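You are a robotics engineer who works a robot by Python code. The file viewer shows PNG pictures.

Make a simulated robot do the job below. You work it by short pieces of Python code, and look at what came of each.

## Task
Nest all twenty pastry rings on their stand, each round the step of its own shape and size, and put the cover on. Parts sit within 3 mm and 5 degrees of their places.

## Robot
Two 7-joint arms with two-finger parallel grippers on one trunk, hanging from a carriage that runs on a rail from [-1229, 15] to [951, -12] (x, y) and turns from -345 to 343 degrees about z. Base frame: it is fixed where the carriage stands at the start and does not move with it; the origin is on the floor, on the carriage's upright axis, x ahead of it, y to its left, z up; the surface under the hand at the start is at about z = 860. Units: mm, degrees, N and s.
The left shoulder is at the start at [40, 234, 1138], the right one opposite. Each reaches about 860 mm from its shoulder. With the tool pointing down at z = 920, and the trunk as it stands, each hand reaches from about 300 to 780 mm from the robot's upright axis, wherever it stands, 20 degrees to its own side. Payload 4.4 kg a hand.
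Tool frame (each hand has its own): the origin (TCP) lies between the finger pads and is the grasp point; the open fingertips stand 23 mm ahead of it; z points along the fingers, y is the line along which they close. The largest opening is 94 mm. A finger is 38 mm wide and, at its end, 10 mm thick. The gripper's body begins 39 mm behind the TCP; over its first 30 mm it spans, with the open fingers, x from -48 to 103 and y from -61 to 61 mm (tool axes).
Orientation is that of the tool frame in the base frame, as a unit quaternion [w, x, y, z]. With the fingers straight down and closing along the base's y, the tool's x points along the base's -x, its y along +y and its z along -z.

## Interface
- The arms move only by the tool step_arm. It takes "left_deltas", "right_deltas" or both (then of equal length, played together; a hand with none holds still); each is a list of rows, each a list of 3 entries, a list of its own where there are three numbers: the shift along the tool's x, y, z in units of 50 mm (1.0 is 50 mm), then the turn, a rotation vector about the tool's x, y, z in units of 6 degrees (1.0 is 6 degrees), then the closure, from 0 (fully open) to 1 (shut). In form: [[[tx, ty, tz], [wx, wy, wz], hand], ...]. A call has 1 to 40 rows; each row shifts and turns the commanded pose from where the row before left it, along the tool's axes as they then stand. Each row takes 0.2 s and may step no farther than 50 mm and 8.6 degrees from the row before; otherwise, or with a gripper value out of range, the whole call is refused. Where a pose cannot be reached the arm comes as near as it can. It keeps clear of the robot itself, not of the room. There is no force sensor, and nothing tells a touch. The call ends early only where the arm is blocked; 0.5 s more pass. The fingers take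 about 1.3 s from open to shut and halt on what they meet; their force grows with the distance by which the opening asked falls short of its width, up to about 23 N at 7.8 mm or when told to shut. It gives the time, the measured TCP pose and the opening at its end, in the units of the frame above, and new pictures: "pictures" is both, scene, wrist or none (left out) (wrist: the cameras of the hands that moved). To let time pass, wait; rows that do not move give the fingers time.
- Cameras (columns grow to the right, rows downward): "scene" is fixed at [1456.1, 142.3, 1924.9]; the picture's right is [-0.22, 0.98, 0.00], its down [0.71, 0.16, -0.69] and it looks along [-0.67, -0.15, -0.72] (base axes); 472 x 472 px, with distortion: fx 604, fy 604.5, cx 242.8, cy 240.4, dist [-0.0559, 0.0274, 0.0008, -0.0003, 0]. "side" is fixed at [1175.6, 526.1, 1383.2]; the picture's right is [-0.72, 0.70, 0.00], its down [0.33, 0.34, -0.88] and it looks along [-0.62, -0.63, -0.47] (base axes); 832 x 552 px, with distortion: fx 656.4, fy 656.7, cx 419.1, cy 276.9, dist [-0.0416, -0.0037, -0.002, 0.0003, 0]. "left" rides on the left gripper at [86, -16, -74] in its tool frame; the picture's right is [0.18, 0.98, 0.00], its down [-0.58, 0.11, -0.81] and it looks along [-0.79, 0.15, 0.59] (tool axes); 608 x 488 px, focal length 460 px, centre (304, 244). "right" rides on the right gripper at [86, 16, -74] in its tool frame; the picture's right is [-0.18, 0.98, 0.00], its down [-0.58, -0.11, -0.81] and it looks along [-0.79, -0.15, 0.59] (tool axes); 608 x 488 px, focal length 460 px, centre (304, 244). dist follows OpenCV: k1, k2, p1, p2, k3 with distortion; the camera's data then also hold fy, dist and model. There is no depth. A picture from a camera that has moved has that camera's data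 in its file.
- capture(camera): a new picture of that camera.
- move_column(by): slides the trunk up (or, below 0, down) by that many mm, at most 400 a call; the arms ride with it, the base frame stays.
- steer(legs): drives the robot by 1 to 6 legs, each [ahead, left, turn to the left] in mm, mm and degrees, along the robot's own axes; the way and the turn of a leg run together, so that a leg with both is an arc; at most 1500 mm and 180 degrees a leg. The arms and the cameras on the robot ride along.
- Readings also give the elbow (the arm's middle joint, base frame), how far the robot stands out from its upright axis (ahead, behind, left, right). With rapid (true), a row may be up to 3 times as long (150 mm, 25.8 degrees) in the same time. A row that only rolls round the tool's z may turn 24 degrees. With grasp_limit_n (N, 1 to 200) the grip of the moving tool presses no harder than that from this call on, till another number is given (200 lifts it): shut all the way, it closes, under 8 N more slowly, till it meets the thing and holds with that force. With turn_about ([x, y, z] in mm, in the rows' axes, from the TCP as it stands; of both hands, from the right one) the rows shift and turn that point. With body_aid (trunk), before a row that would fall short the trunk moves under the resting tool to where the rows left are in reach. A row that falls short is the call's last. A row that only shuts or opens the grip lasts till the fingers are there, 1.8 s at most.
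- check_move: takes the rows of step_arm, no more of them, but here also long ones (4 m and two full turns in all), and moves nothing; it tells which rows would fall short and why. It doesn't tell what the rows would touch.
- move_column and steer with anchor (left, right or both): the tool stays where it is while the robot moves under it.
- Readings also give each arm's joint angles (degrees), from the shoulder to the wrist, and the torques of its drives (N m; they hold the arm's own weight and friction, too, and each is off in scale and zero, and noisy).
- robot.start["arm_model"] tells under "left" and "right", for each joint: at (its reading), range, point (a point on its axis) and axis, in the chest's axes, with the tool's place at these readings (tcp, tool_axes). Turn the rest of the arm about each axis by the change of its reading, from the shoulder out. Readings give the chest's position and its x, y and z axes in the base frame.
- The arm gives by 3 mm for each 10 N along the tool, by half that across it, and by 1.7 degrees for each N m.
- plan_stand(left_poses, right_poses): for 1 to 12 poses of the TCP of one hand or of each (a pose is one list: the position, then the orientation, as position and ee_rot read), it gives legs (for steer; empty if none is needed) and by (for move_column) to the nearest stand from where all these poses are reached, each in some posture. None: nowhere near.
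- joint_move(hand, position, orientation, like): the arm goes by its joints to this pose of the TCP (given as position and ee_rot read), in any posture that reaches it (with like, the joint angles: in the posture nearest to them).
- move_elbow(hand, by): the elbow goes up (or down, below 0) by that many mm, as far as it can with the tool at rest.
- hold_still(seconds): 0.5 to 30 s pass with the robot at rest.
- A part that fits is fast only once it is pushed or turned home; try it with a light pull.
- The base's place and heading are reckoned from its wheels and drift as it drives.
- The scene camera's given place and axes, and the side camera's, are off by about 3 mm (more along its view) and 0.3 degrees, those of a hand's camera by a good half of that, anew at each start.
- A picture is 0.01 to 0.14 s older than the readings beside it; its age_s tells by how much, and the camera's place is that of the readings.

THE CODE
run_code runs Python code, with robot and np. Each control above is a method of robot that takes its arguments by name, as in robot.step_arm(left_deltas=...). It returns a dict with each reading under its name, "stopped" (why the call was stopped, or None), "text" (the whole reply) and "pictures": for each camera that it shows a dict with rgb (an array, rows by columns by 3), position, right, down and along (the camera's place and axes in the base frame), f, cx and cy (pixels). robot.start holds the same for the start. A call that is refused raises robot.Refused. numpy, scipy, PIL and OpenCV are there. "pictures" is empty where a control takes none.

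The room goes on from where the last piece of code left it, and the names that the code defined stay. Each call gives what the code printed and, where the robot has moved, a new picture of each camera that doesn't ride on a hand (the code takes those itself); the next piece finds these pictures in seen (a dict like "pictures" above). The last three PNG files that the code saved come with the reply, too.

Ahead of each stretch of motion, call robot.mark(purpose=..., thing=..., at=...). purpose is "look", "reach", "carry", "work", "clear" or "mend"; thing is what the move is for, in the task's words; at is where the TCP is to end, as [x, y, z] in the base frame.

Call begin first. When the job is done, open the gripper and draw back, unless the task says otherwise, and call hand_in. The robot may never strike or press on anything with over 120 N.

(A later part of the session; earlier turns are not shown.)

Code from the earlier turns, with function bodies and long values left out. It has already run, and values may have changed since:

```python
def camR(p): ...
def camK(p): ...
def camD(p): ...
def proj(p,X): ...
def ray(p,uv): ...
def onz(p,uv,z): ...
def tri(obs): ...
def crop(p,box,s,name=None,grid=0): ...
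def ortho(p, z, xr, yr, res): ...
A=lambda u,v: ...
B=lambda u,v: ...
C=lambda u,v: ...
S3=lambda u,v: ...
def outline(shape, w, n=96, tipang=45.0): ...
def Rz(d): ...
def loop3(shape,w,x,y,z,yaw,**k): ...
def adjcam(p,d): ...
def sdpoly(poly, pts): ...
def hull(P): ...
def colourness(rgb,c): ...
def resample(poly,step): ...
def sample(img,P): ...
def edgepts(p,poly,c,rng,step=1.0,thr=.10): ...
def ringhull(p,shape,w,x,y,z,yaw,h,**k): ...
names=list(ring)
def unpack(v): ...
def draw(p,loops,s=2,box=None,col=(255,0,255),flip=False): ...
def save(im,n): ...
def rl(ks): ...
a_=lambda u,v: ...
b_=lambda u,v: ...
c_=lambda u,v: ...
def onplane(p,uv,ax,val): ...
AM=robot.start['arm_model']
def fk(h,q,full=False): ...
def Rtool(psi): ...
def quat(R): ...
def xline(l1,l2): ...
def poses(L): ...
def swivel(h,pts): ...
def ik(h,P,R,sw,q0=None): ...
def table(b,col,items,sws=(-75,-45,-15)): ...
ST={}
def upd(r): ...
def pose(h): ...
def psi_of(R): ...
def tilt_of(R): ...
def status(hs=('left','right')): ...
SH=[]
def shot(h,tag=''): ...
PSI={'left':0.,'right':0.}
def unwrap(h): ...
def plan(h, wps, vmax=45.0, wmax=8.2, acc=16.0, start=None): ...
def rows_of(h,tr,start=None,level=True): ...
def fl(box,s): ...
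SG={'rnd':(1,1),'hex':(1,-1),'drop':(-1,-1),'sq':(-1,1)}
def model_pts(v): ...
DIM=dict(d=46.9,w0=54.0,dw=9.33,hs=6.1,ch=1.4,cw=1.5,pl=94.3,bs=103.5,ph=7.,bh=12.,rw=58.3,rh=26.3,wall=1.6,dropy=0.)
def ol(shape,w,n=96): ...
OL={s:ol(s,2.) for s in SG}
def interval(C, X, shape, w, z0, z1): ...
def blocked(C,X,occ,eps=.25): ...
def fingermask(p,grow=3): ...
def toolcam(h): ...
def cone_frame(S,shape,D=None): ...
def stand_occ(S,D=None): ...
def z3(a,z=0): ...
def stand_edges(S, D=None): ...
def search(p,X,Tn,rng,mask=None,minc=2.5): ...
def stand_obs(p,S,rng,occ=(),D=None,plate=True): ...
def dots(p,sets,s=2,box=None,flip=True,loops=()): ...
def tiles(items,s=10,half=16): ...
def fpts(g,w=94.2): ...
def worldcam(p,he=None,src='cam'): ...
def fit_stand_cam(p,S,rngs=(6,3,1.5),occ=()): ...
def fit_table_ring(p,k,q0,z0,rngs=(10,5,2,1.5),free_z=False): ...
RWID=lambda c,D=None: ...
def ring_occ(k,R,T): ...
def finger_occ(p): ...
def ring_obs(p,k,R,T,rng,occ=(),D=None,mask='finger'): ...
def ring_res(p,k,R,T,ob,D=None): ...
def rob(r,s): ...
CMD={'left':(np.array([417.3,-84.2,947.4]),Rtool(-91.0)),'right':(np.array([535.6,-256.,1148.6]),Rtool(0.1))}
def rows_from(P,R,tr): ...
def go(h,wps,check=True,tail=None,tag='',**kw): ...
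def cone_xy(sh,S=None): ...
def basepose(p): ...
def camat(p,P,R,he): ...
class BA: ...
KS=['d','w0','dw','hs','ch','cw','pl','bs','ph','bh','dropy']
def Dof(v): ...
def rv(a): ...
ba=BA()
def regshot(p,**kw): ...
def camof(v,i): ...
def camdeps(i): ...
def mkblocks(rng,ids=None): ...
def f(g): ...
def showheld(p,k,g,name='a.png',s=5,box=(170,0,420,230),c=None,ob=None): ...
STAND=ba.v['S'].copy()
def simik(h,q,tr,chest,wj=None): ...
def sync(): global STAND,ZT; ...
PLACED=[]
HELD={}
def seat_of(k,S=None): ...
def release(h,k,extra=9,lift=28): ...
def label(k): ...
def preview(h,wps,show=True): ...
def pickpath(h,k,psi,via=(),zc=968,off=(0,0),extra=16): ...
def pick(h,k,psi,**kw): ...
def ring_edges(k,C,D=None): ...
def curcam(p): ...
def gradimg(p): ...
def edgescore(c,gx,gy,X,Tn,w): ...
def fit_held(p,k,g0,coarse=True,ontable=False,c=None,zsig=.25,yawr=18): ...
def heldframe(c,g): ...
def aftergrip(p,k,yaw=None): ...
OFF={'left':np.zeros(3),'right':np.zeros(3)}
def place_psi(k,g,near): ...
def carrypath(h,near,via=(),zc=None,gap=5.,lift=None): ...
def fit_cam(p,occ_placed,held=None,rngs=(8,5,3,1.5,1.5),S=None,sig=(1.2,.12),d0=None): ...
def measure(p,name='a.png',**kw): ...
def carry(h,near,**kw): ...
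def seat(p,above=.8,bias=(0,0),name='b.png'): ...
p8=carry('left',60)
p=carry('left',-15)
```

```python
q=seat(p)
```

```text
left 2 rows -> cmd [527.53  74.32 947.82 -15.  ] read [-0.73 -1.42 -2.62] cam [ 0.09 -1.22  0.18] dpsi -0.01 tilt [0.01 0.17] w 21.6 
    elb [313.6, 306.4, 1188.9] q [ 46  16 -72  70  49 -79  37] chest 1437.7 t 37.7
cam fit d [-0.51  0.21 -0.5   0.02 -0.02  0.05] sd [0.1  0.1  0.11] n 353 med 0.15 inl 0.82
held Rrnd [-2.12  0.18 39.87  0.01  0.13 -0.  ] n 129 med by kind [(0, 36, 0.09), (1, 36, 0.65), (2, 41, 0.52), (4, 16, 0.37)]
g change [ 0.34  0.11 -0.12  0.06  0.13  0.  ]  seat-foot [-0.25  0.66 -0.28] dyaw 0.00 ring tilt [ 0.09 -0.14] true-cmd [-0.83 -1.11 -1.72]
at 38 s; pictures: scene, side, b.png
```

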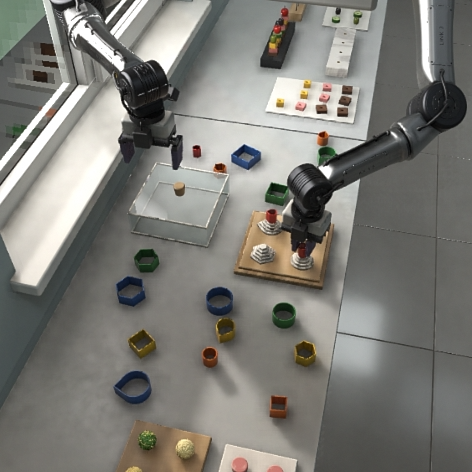

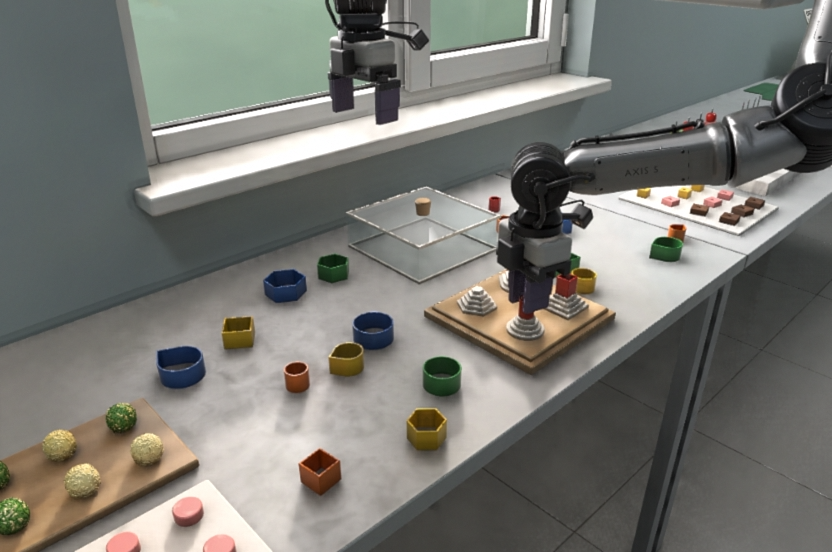

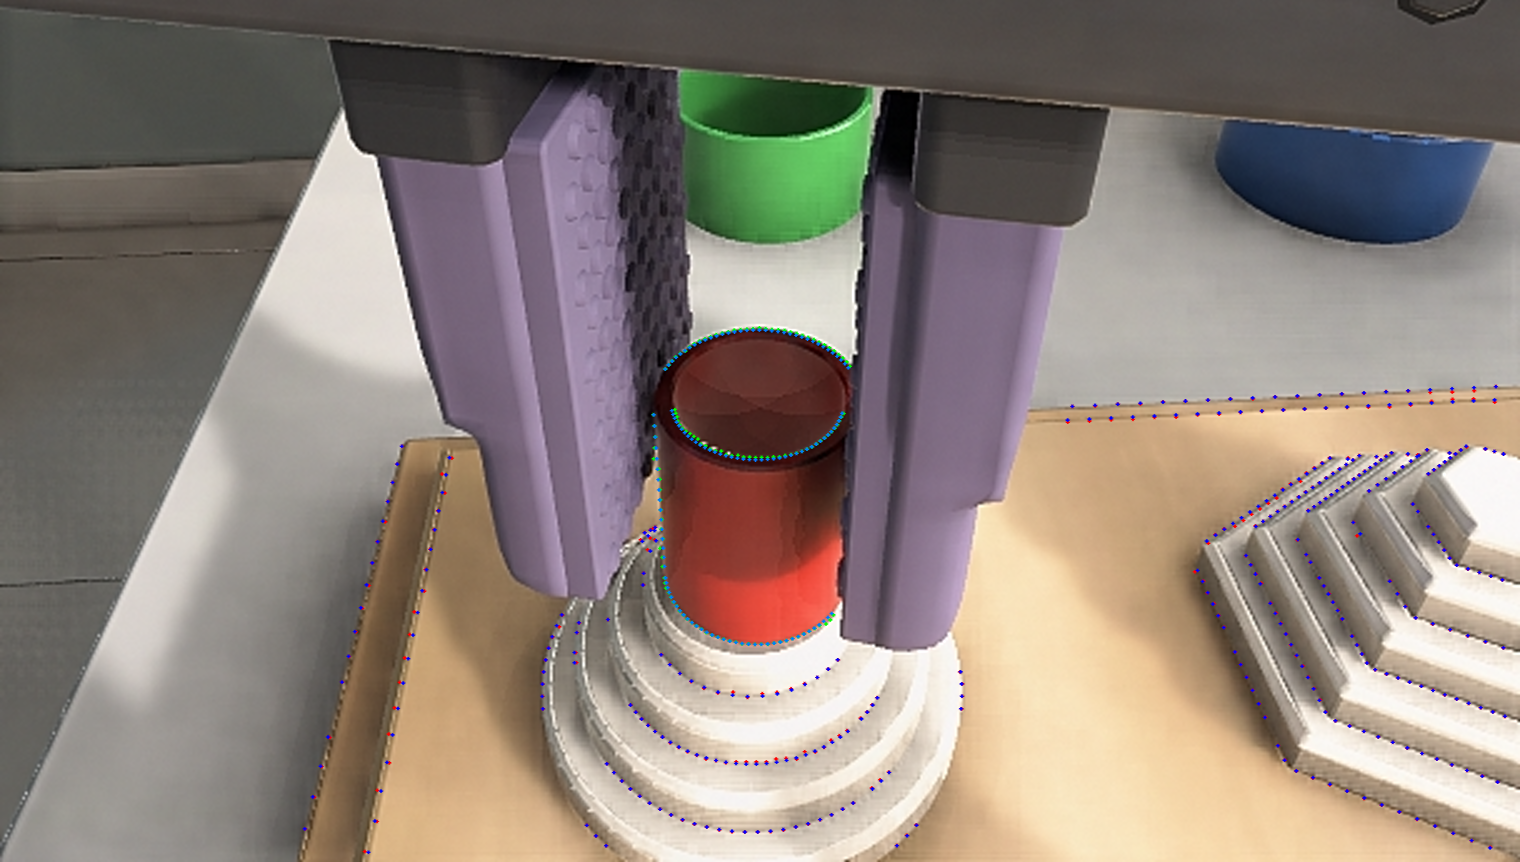

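```python
p=release('left','Rrnd')
print(ba.v['Odrop'])
p=pick('left','Odrop',-22,via=[dict(p=[480,73,980],r=30),dict(p=[130,63,975],psi=-22,r=50)]); g=aftergrip(p,'Odrop')
```

```text
released Rrnd w 30.6 t 39.3
[ 47.24  61.47 181.84]
preview 16 rows; margins [ 77.  41.  46.  15. 114.  16.  94.] elbow y range 323.0 392.0 z min 1097.0 end [ 101.  382. 1097.  -76.    0.]
left 17 rows -> cmd [ 47.24  61.47 898.61 -22.  ] read [-0.74 -1.27 -1.71] cam [-1.2  -1.26 -1.02] dpsi 0.20 tilt [-0.12 -0.24] w 31.2 
    elb [101.2, 379.7, 1095.4] q [  11   28 -102  118    6  -89   78] chest 1437.6 t 44.1
held Odrop [  1.79   0.07  36.94   0.33   0.04 195.7 ] n 166 med by kind [(0, 41, 0.09), (1, 51, 0.14), (2, 39, 0.38), (3, 19, 0.16), (4, 16, 0.34)]
at 44 s; pictures: scene, side, a.png
```

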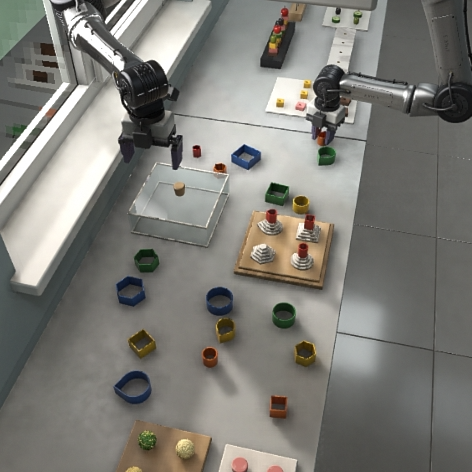

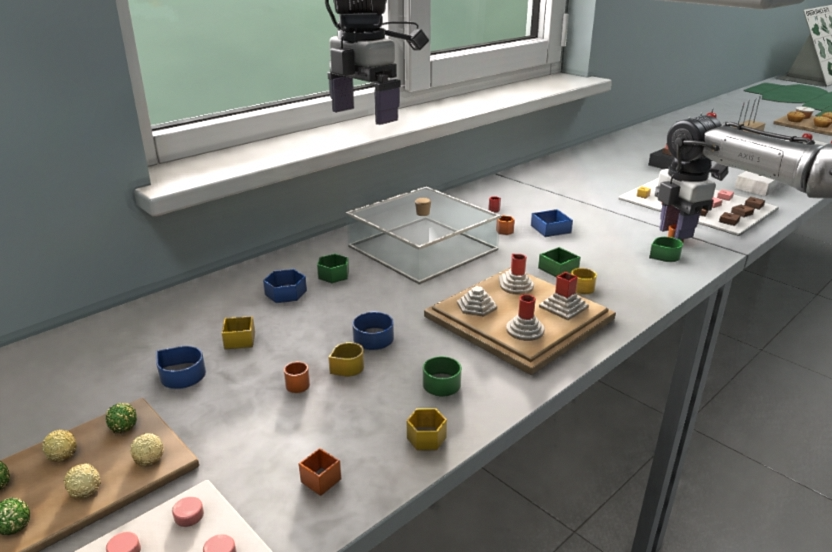

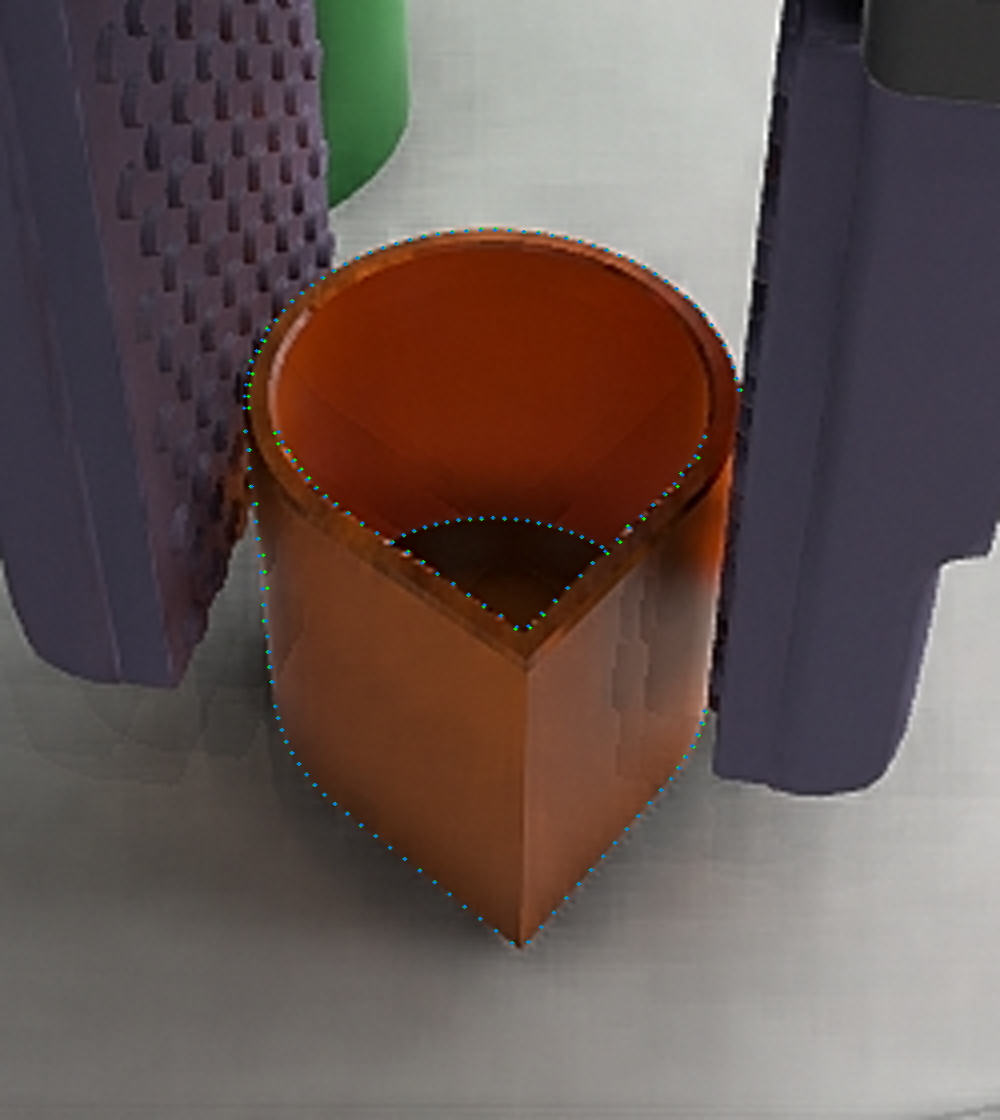

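```python
p=carry('left',74,lift=955)
```

```text
preview 16 rows; margins [ 77.  26.  45.  16. 141.  12.  48.] elbow y range 229.0 383.0 z min 1091.0 end [ 219.  229. 1107.  -65.    0.]
left 16 rows -> cmd [436.86 -13.43 976.22  73.58] read [-0.26 -0.77 -2.02] cam [ 1.45 -0.19 -1.57] dpsi -0.02 tilt [-0.37 -0.26] w 30.7 
    elb [217.8, 226.6, 1106.1] q [  25    2  -49   86   21 -100  123] chest 1437.7 t 47.8
cam fit d [-0.49 -0.65  0.27  0.14  0.04 -0.17] sd [0.11 0.14 0.13] n 471 med 0.32 inl 0.71
held Odrop [  1.79   0.07  36.9    0.31   0.01 195.67] n 159 med by kind [(0, 39, 0.05), (1, 46, 0.14), (2, 39, 0.29), (3, 19, 0.06), (4, 16, 0.14)]
g change [ 0.01  0.   -0.04 -0.02 -0.04 -0.03]  seat-foot [ -0.64   1.04 -37.86] dyaw 0.22 ring tilt [0.71 0.05] true-cmd [ 0.11 -1.14 -1.52]
at 48 s; pictures: scene, side, a.png
```

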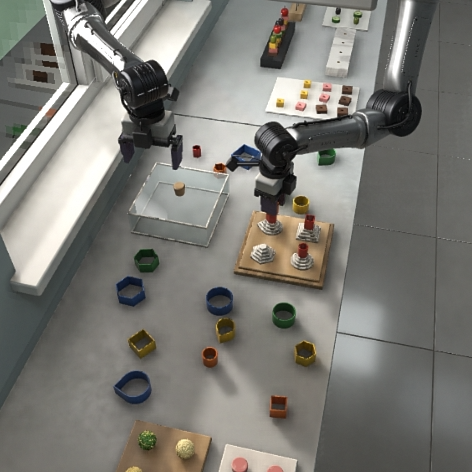

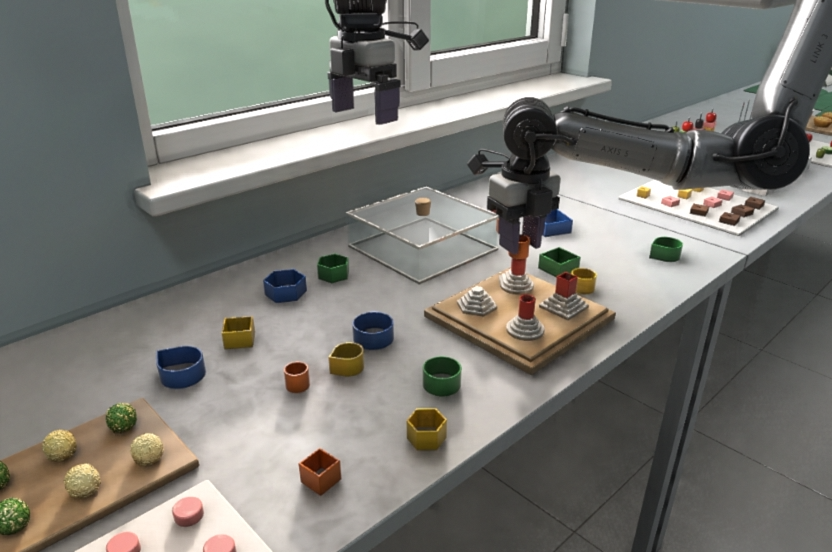

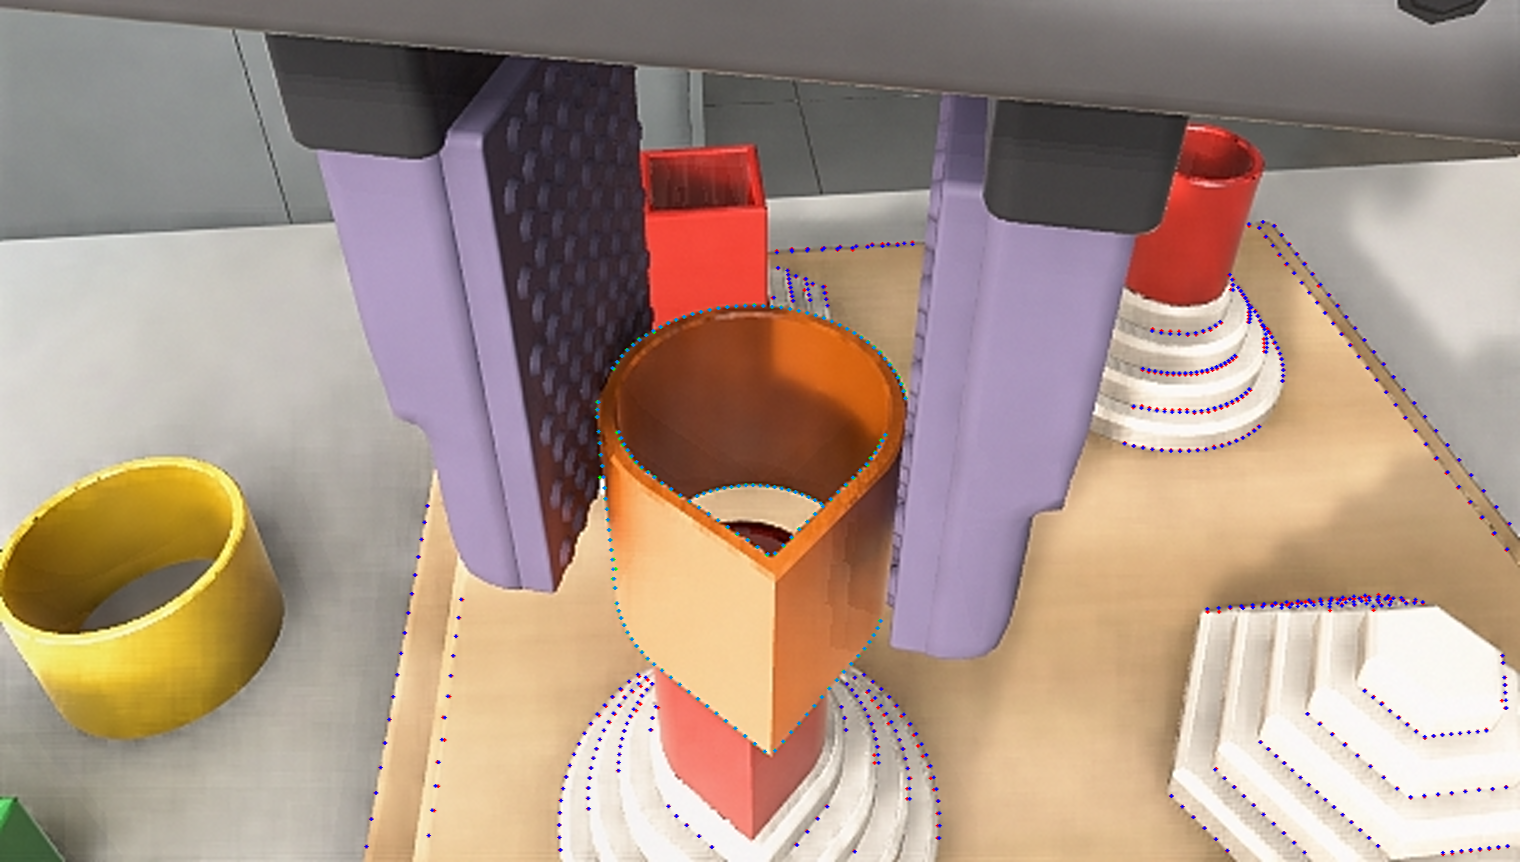

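```python
SOFF={'left':[np.array([-1.05,-1.43,-.5]),np.array([-.83,-1.11,-1.72])],'right':[]}
def seat(p,above=1.0,name='b.png',blend=.5):
    h=p['hand']; k,g=HELD[h]; d=p['d'].copy(); oh=p['fit']['TP']-p['cmd'][:3]
    if SOFF[h]:
        n=len(SOFF[h][-4:]); d[:2]+=(blend*n/(n+.5)*(oh-np.mean(SOFF[h][-4:],0)))[:2]
    tgt=CMD[h][0]+d+[0,0,above]
    psi=PSI[h]+p['dy']; tgt=tgt-(Rtool(psi)-Rtool(PSI[h]))@g[:3]
    dz=CMD[h][0][2]-tgt[2]
    wps=[dict(p=[tgt[0],tgt[1],CMD[h][0][2]-min(3,dz/3)],psi=psi,v=8,r=2)]
    if dz>22: wps.append(dict(p=tgt+[0,0,12],v=14))
    q=go(h,wps+[dict(p=tgt,v=5)],tag='seat'+k); measure(q,name)
    SOFF[h].append(q['fit']['TP']-q['cmd'][:3]); OFF[h]=np.mean(SOFF[h][-4:],0); return q
q=seat(p)
```

```text
left 5 rows -> cmd [436.64 -12.33 939.36  73.8 ] read [-2.34 -1.87 -0.96] cam [ 0.35 -1.03 -1.3 ] dpsi -0.32 tilt [-0.33 -0.13] w 30.7 
    elb [210.6, 222.9, 1104.1] q [ 24   2 -50  80  20 -95 122] chest 1437.7 t 49.1
cam fit d [ 0.46  0.76 -0.33  0.14 -0.04 -0.1 ] sd [0.07 0.09 0.11] n 440 med 0.39 inl 0.70
held Odrop [  1.78   0.08  36.94   0.34  -0.01 195.7 ] n 146 med by kind [(0, 39, 0.1), (1, 46, 0.28), (2, 39, 0.43), (3, 6, 0.93), (4, 16, 0.22)]
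g change [-0.    0.01  0.    0.01 -0.05  0.  ]  seat-foot [ 0.16 -0.56 -1.02] dyaw 0.19 ring tilt [ 0.62 -0.04] true-cmd [-0.54 -0.69 -1.46]
at 49 s; pictures: scene, side, b.png
```

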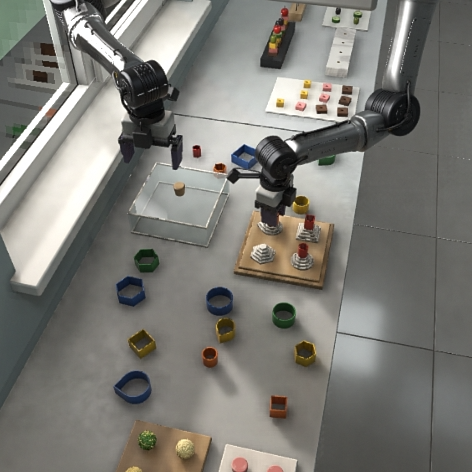

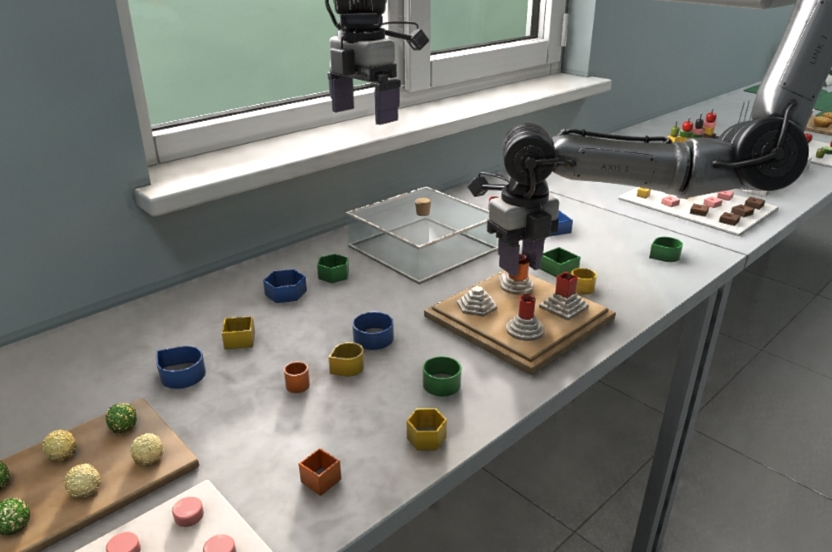

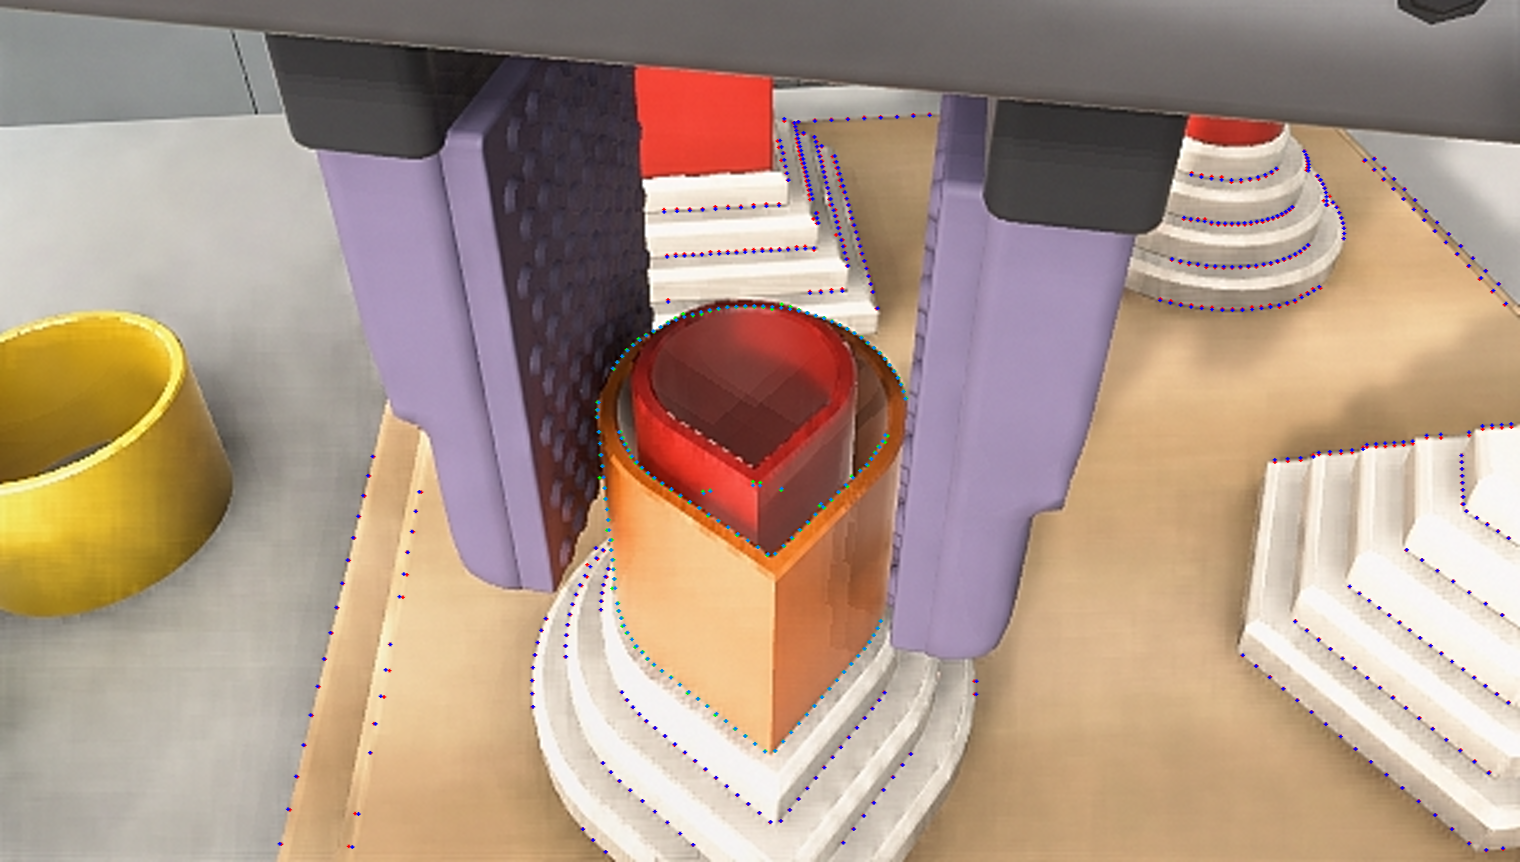

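```python
BOX={'sill':([-430,-900,995],[830,-400,1030]),'frame':([-400,-900,0],[810,-540,1082]),'glass':([-400,-900,0],[810,-600,2500]),'mullion':([55,-900,0],[235,-546,2500]),'wall':([795,-900,0],[3000,-452,2500]),'wall2':([-3000,-900,0],[3000,-432,1000])}
def clear(h,q,ch):
    pts=fk(h,q,True)[2]+ch; t=np.linspace(0,1,6)[:,None]
    Sg=np.r_[pts[1]+(pts[3]-pts[1])*t,pts[3]+(pts[5]-pts[3])*t]; r=np.r_[[65]*5,80,80,[55]*4,62]
    return {n:float((np.linalg.norm(np.maximum(np.maximum(np.array(a)-Sg,Sg-np.array(b)),0),axis=1)-r).min()) for n,(a,b) in BOX.items()}
def simseq(h,q,segs,start,b=0,col=1438.):
    ch=np.array([b,0,col]); rg=np.array(AM[h]['range'])
    for name,wps in segs:
        tr=plan(h,wps,start=start); o=simik(h,q,tr,ch); q=o[-1,:7]; start=(tr[-1,:3],tr[-1,3])
        m=np.minimum(o[:,:7]-rg[:,0],rg[:,1]-o[:,:7]).min(0); cl=[clear(h,x[:7],ch) for x in o]
        cm={n:round(min(c[n] for c in cl)) for n in BOX}; nm=min(cm,key=cm.get)
        print(f'  {name:8s} n={len(tr):2d} margin j{m.argmin()+1}:{m.min():.0f} clear {nm} {cm[nm]} elbow',o[-1,7:10].round(),'sw %.0f'%o[-1,10],'ikerr %.1f'%o[:,11].max())
    return q,start
def seg_pick(k,psi,z=985,via=None): 
    x,y=ba.v[k][:2]; return (k,(via or [])+[dict(p=[x,y,z],psi=psi,r=40),dict(p=[x,y,899])])
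def seg_place(k,psi,frm=None):
    s_=seat_of(k)[1]; x,y=ba.v[k][:2] if frm is None else frm; return ('>'+k,[dict(p=[x,y,985],r=40),dict(p=[s_[0],s_[1],985],psi=psi,r=10),dict(p=s_+[0,0,39]),dict(p=[s_[0],s_[1],965])])
print(ba.v['Rhex'],ba.v['Ohex'])
for sw in(-7,-40,-60):
    q0,pts=ik('right',CMD['right'][0]-[0,0,1438],Rtool(0),sw,ST['right_joint angles']); print('sw',sw,q0.round(),(pts[3]+[0,0,1438]).round())
    for a,b_,c1,d1 in((-38,0,-5,0),(22,60,55,60)):
        simseq('right',q0,[seg_pick('Rhex',a),seg_place('Rhex',b_),seg_pick('Ohex',c1),seg_place('Ohex',d1)],(CMD['right'][0],0))
```

```text
[ 178.79 -276.02   -8.18] [ 246.95 -191.86   24.55]
sw -7 [ 68.  46. -79.  97.  74. -87.  50.] [ 303. -484. 1338.]
  Rhex     n=14 margin j4:9 clear mullion -80 elbow [ 124. -543. 1241.] sw 18 ikerr 0.0
  >Rhex    n=18 margin j4:11 clear mullion -80 elbow [ 351. -274. 1231.] sw -15 ikerr 0.0
  Ohex     n=12 margin j4:18 clear mullion -31 elbow [ 203. -481. 1207.] sw -3 ikerr 0.0
  >Ohex    n=16 margin j4:18 clear mullion -31 elbow [ 352. -274. 1233.] sw -14 ikerr 0.0
  Rhex     n=14 margin j4:9 clear mullion -80 elbow [ 142. -542. 1248.] sw 22 ikerr 0.0
  >Rhex    n=18 margin j4:11 clear mullion -80 elbow [ 360. -273. 1245.] sw -9 ikerr 0.0
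  Ohex     n=12 margin j4:18 clear mullion -28 elbow [ 223. -478. 1218.] sw 1 ikerr 0.0
  >Ohex    n=16 margin j4:18 clear mullion -28 elbow [ 362. -273. 1248.] sw -8 ikerr 0.0
sw -40 [  42.   34.  -38.   97.   52. -110.   38.] [ 274. -428. 1217.]
  Rhex     n=14 margin j6:5 clear mullion -40 elbow [ -39. -491. 1175.] sw -20 ikerr 0.0
  >Rhex    n=18 margin j4:11 clear sill -1 elbow [ 285. -237. 1153.] sw -53 ikerr 0.0
  Ohex     n=12 margin j6:16 clear sill 5 elbow [  57. -449. 1130.] sw -39 ikerr 0.0
  >Ohex    n=16 margin j6:14 clear sill 5 elbow [ 285. -237. 1153.] sw -53 ikerr 0.0
  Rhex     n=14 margin j6:5 clear mullion -73 elbow [  13. -522. 1198.] sw -7 ikerr 0.0
  >Rhex    n=18 margin j4:11 clear mullion -58 elbow [ 301. -251. 1168.] sw -44 ikerr 0.0
  Ohex     n=12 margin j4:18 clear mullion -15 elbow [  95. -468. 1149.] sw -30 ikerr 0.0
  >Ohex    n=16 margin j4:18 clear mullion -14 elbow [ 301. -251. 1168.] sw -44 ikerr 0.0
sw -60 [  35.   22.  -20.   97.   34. -121.   25.] [ 263. -364. 1165.]
  Rhex     n=14 margin j6:0 clear mullion 16 elbow [ -93. -436. 1150.] sw -36 ikerr 20.5
  >Rhex    n=18 margin j6:9 clear sill -15 elbow [ 269. -218. 1140.] sw -62 ikerr 0.0
  Ohex     n=12 margin j6:12 clear sill -12 elbow [  18. -419. 1112.] sw -50 ikerr 0.0
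  >Ohex    n=16 margin j6:10 clear sill -11 elbow [ 269. -218. 1140.] sw -62 ikerr 0.0
  Rhex     n=14 margin j6:0 clear mullion -25 elbow [ -39. -491. 1175.] sw -20 ikerr 19.8
  >Rhex    n=18 margin j4:11 clear sill -1 elbow [ 285. -237. 1153.] sw -53 ikerr 0.0
  Ohex     n=12 margin j6:16 clear sill 5 elbow [  58. -449. 1130.] sw -39 ikerr 0.0
  >Ohex    n=16 margin j6:14 clear sill 5 elbow [ 285. -237. 1153.] sw -53 ikerr 0.0
at 49 s; pictures: none, as the robot has not moved
```

```python
p=release('left','Odrop'); save(draw(p,[],2,(0,0,608,345),flip=True),'b.png')
WORLD=[np.eye(3),np.zeros(3)]   # first frame -> present odometry frame
def moveworld(Rm,t):
    global STAND
    a=np.degrees(np.arctan2(Rm[1,0],Rm[0,0])); STAND=np.r_[Rm@STAND[:3]+t,STAND[3]+a]
    for k in RINGS: RINGS[k]=np.r_[(Rm@np.r_[RINGS[k][:2],0]+t)[:2],RINGS[k][2]+a]
    WORLD[:]=[Rm@WORLD[0],Rm@WORLD[1]+t]
RINGS={k:ba.v[k].copy() for k in names}
def resync(h):
    p=shot(h,'sync'); P,R=basepose(p); s=psi_of(R); PSI[h]=s+360*round((PSI[h]-s)/360); CMD[h]=(P.copy(),Rtool(PSI[h])); OFF[h]=np.zeros(3); SOFF[h]=[]
    print(h,'sync',P,'psi %.2f'%PSI[h],'tilt',tilt_of(R),'elb',ST[h+'_elbow']); return p
def relocalise(p,name='a.png',rngs=(14,9,5,3,1.5,1.5),d0=None):
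    h=p['hand']; c,tg,pm=fit_cam(p,PLACED,HELD.get(h),rngs=rngs,sig=[8,8,1,.12,.12,1],d0=d0)
    P,R=basepose(p); a=(psi_of(R)-psi_of(c['TR'])+180)%360-180; Rm=Rz(a); t=P-Rm@c['TP']; t[2]=0
    save(dots(c,[(tg,(255,0,0)),(pm,(0,0,255))],2.5,(0,0,608,345)),name); print('world turn %.2f'%a,'shift at stand',Rm@STAND[:3]+t-STAND[:3]); return Rm,t
robot.mark(purpose='reach',thing=label('Rhex'),at=[179,-276,899])
r=upd(robot.steer(legs=[[0,0,-13]],anchor='right')); print(r['text'])
PSI['left']-=13
p=resync('left'); resync('right'); Rm,t=relocalise(p)
```

```text
released Odrop w 40.0 t 50.8
time: 53.3
left_position: [421.5, -108.8, 967.3]
left_ee_rot: [-0.003, -0.508, 0.861, 0.001]
left_gripper_width: 40.0
left_joint angles: [24.9, 2.6, -49.3, 84.7, 20.9, -99.2, 123.4]
left_joint torques: [15.03, -4.96, 2.86, 5.91, -0.1, -0.22, -0.19]
left_elbow: [263.5, 173.9, 1108.2]
right_position: [537.3, -253.9, 1149.6]
right_ee_rot: [0.002, -0.003, 1.0, 0.001]
right_gripper_width: 94.0
right_joint angles: [70.1, 27.3, -79.3, 83.8, 72.3, -89.1, 42.0]
right_joint torques: [16.08, 2.72, 8.23, 3.78, 0.02, -0.05, 0.02]
right_elbow: [275.6, -449.2, 1322.6]
trunk travel left (down, up): [-575.0, 195.0]
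robot x, y, heading: [-0.0, -0.8, -12.8]
stands out: [633.0, 94.0, 308.0, 455.0]
chest position: [0.3, 0.4, 1437.5]
chest axes: [[0.9753, -0.2211, 0.0], [0.2211, 0.9753, 0.0001], [0.0, -0.0001, 1.0]]
left sync [ 422.25 -109.61  966.72] psi 61.14 tilt [-0.33 -0.08] elb [263.5, 173.9, 1108.2]
right sync [ 536.1  -253.94 1149.97] psi 0.30 tilt [0.21 0.11] elb [275.6, -449.2, 1322.6]
cam fit d [ 2.19 -0.33 -1.61  0.02  0.06  0.04] sd [0.25 0.33 0.38] n 266 med 0.36 inl 0.67
world turn -0.04 shift at stand [-2.09  0.29  0.  ]
at 53 s; pictures: scene, side, b.png, a.png
```

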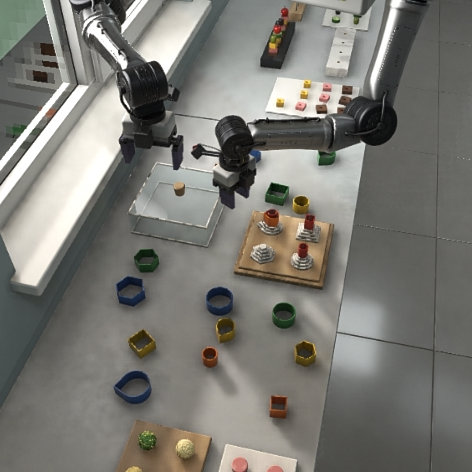

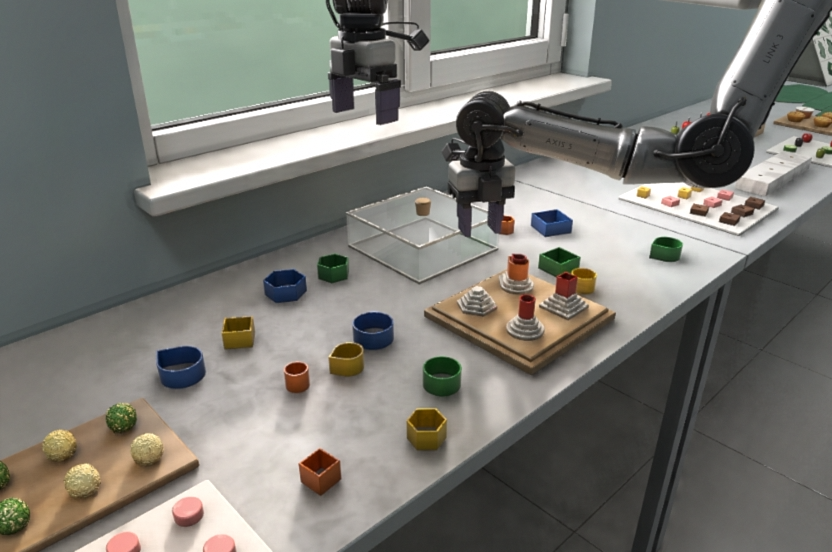

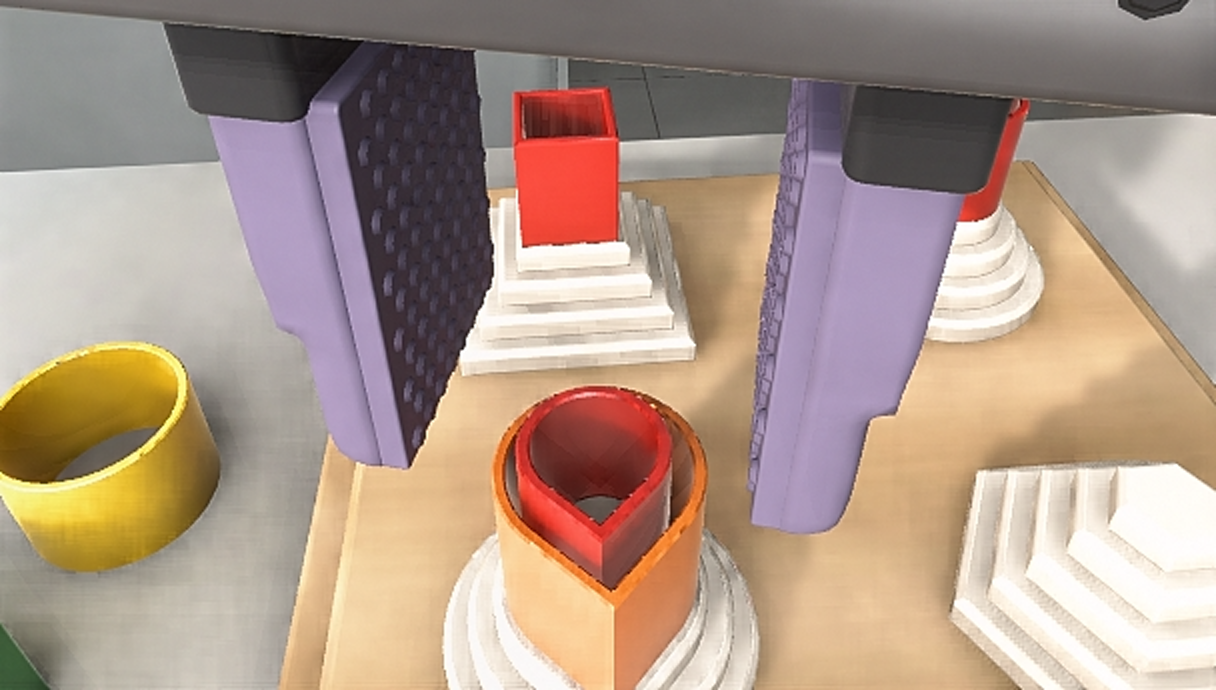

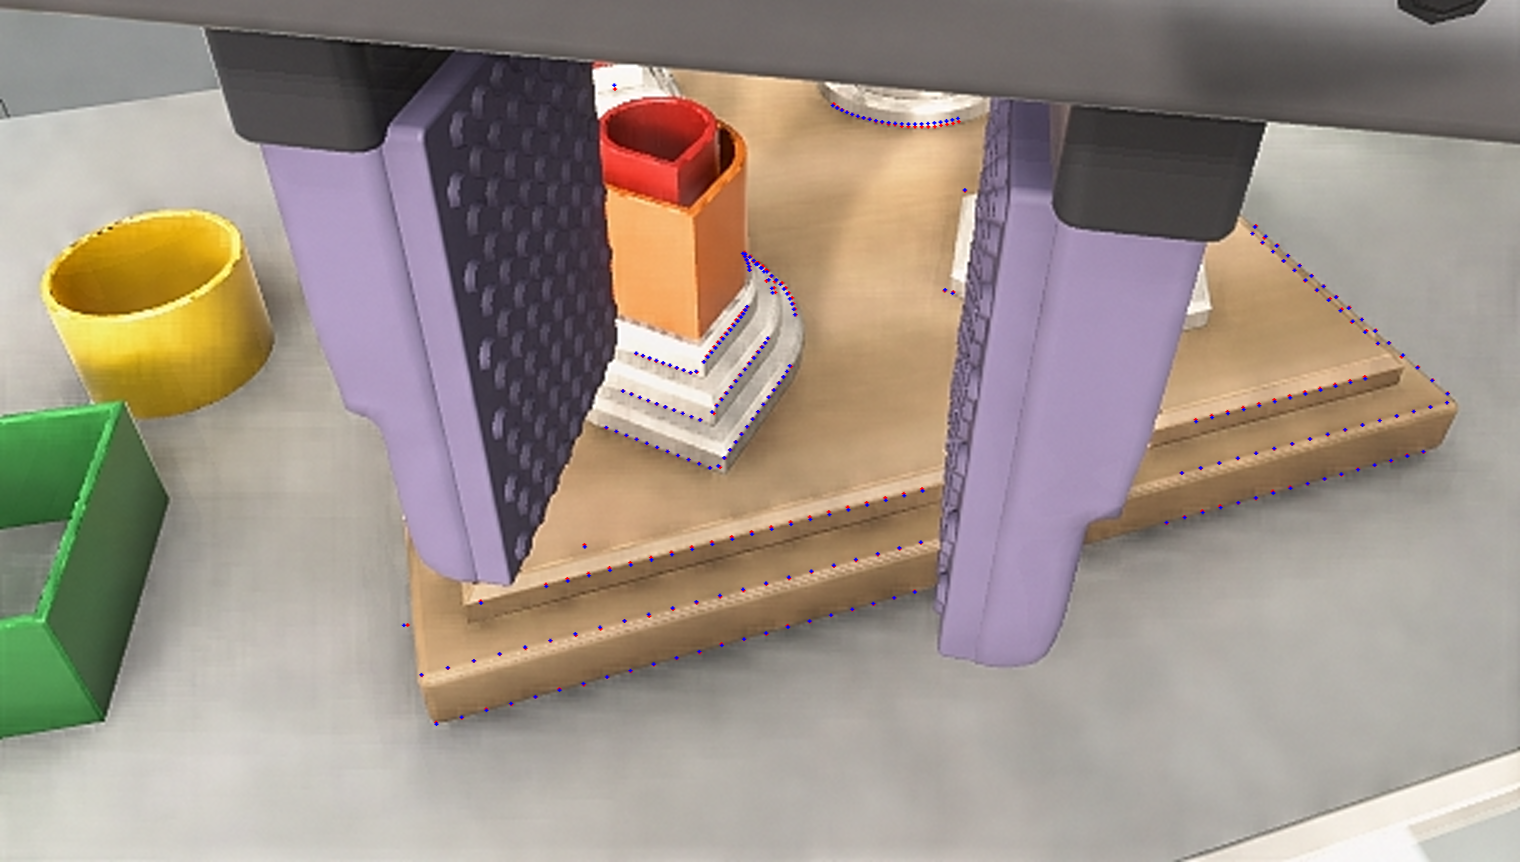

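```python
DIM.update(pb=1.2,bb=1.2,pl=92.6,bs=103.2)
def stand_edges(S,D=None):
    D=D or DIM; out=[]; up=np.array([0,0,1.])
    for sh in SG:
        R,T=cone_frame(S,sh,D); m,t,nn=OL[sh]
        for k in range(5):
            st=1 if k<3 else 2; r=(D['w0']-k*D['dw'])/2; mm,tt,N=m[::st],z3(t[::st])@R.T,z3(nn[::st])@R.T; Nc=(N*D['ch']+up*D['cw'])/np.hypot(D['ch'],D['cw']); U=np.tile(up,(len(N),1))
            out+=[(z3(mm*r,k*D['hs'])@R.T+T,tt,N,U,0),(z3(mm*r,(k+1)*D['hs']-D['ch'])@R.T+T,tt,N,Nc,1),(z3(mm*(r-D['cw']),(k+1)*D['hs'])@R.T+T,tt,Nc,U,1)]
    R=Rz(S[3]);T=np.array(S[:3]); m,t,nn=PLO; tt,N=z3(t)@R.T,z3(nn)@R.T; U=np.tile(up,(len(N),1)); Nc=(N+U)/np.sqrt(2)
    for r,z,b in((D['pl'],0,D['pb']),(D['bs'],-D['ph'],D['bb'])):
        out+=[(z3(m*r,z-b)@R.T+T,tt,N,Nc,2),(z3(m*(r-b),z)@R.T+T,tt,Nc,U,2)]
    out+=[(z3(m*D['pl'],-D['ph'])@R.T+T,tt,N,U,3),(z3(m*D['bs'],-D['ph']-D['bh'])@R.T+T,tt,N,U,3)]
    return [np.concatenate([o[i] for o in out]) for i in range(4)]+[np.concatenate([np.full(len(o[0]),o[4]) for o in out])]
PLO=ol('sq',2.,280)
def stand_occ(S,D=None):
    D=D or DIM; occ=[]
    for sh in SG:
        R,T=cone_frame(S,sh,D)
        for k in range(5):
            w=D['w0']-k*D['dw']; occ+=[(R,T,sh,w,k*D['hs'],(k+1)*D['hs']-D['ch'],0),(R,T,sh,w-2*D['cw'],k*D['hs'],(k+1)*D['hs'],0)]
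    R=Rz(S[3]);T=np.array(S[:3])
    for r,z0,z1,b in((D['pl'],-D['ph'],0,D['pb']),(D['bs'],-D['ph']-D['bh'],-D['ph'],D['bb'])): occ+=[(R,T,'sq',2*r,z0,z1-b,0),(R,T,'sq',2*(r-b),z0,z1,0)]
    return occ
def stand_obs(p,S,rng,occ=(),D=None,plate=True):
    X,Tn,N1,N2,kind=stand_edges(S,D); V=p['position']-X; V/=np.linalg.norm(V,axis=1)[:,None]; f1=(N1*V).sum(1); f2=(N2*V).sum(1)
    sel=np.where((kind==0)|(kind==3),f1>.2,(f1<-.02)&(f2>.02))
    if not plate: sel&=kind<2
    idx=np.where(sel)[0]; idx=idx[~blocked(p['position'],X[idx]+(N1[idx]+N2[idx])*.3,stand_occ(S,D)+list(occ))]
    ok,tg,n=search(p,X[idx],Tn[idx],rng,fingermask(p))
    return idx[ok],tg[ok],n[ok],kind[idx[ok]]
KS=KS[:11]+['pb','bb']; ba.add('ds',[DIM[k] for k in KS],[1,1,.3,.3,.3,.3,2,2,1,1,1,.5,.5])
tagid={s_['tag']:s_['id'] for s_ in SH}
for tag,k,ont,rings,pl in(('afterRdrop',None,0,['Yrnd'],['Rsq','Rdrop']),('gripRrnd','Rrnd',1,[],[]),('hovRrnd','Rrnd',0,['Grnd','Brnd'],['Rsq','Rdrop']),('afterRrnd',None,0,['Grnd','Brnd'],['Rsq','Rdrop','Rrnd']),('gripOdrop','Odrop',1,['Gdrop'],[]),('hovOdrop','Odrop',0,['Yrnd'],['Rsq','Rdrop','Rrnd']),('afterOdrop',None,0,['Yrnd'],PLACED[:4])):
    s_=SH[tagid[tag]]
    if k and 'g'+k not in ba.v: g=s_['g']; ba.add('g'+k,g,[5,.4,5,.2,.2,10 if k[1:]=='drop' else .1])
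    regshot(s_,stand=not ont,placed=pl,rings=rings,held=(k,'g'+k) if k else None,ontable=bool(ont))
for rng in(4,3,2,1.5,1.5): ba.solve(mkblocks(rng),it=2,fs=max(.3,rng/3))
sync(); RINGS={k:ba.v[k].copy() for k in names}; print(dict(zip(KS,ba.v['ds'].round(2).tolist())),ba.v['fg'])
print([x for x in ba.stat if x[0].startswith(('stand','held'))])
Rm,t=relocalise(p,rngs=(8,5,3,1.5,1.5))
```

```text
S [482.    28.23 881.85  -0.7 ] zt 860.1082860872004 HE {'left': array([-1.55,  0.14,  3.1 ,  0.09, -0.07,  0.03]), 'right': array([ 0.65,  0.37, -0.7 ,  0.11, -0.19,  0.33])} dr [58.53 27.58  1.79  0.51]
{'d': 45.92, 'w0': 53.29, 'dw': 9.15, 'hs': 6.02, 'ch': 1.43, 'cw': 1.49, 'pl': 93.84, 'bs': 102.43, 'ph': 7.04, 'bh': 14.67, 'dropy': 1.9, 'pb': 2.43, 'bb': 0.62} [  0.73 -29.02  18.5   22.65]
[('standscene', 1311, 0.27), ('standside', 1422, 0.25), ('stand2', 1259, 0.18), ('stand3', 75, 0.26), ('stand4', 37, 0.19), ('heldRsq@4', 80, 0.16), ('stand5', 639, 0.18), ('heldRsq@5', 80, 0.13), ('stand6', 687, 0.17), ('stand7', 685, 0.17), ('heldRdrop@8', 129, 0.12), ('stand9', 672, 0.22), ('heldRdrop@9', 127, 0.15), ('stand11', 683, 0.29), ('heldRrnd@12', 128, 0.2), ('stand13', 423, 0.31), ('heldRrnd@13', 127, 0.15), ('stand15', 404, 0.33), ('heldOdrop@16', 168, 0.18), ('stand17', 538, 0.28), ('heldOdrop@17', 158, 0.11), ('stand19', 613, 0.3)]
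cam fit d [ 2.44 -0.31 -1.59  0.03  0.11  0.17] sd [0.26 0.33 0.36] n 247 med 0.31 inl 0.66
world turn -0.17 shift at stand [-2.04  0.14  0.  ]
at 53 s; pictures: a.png
```

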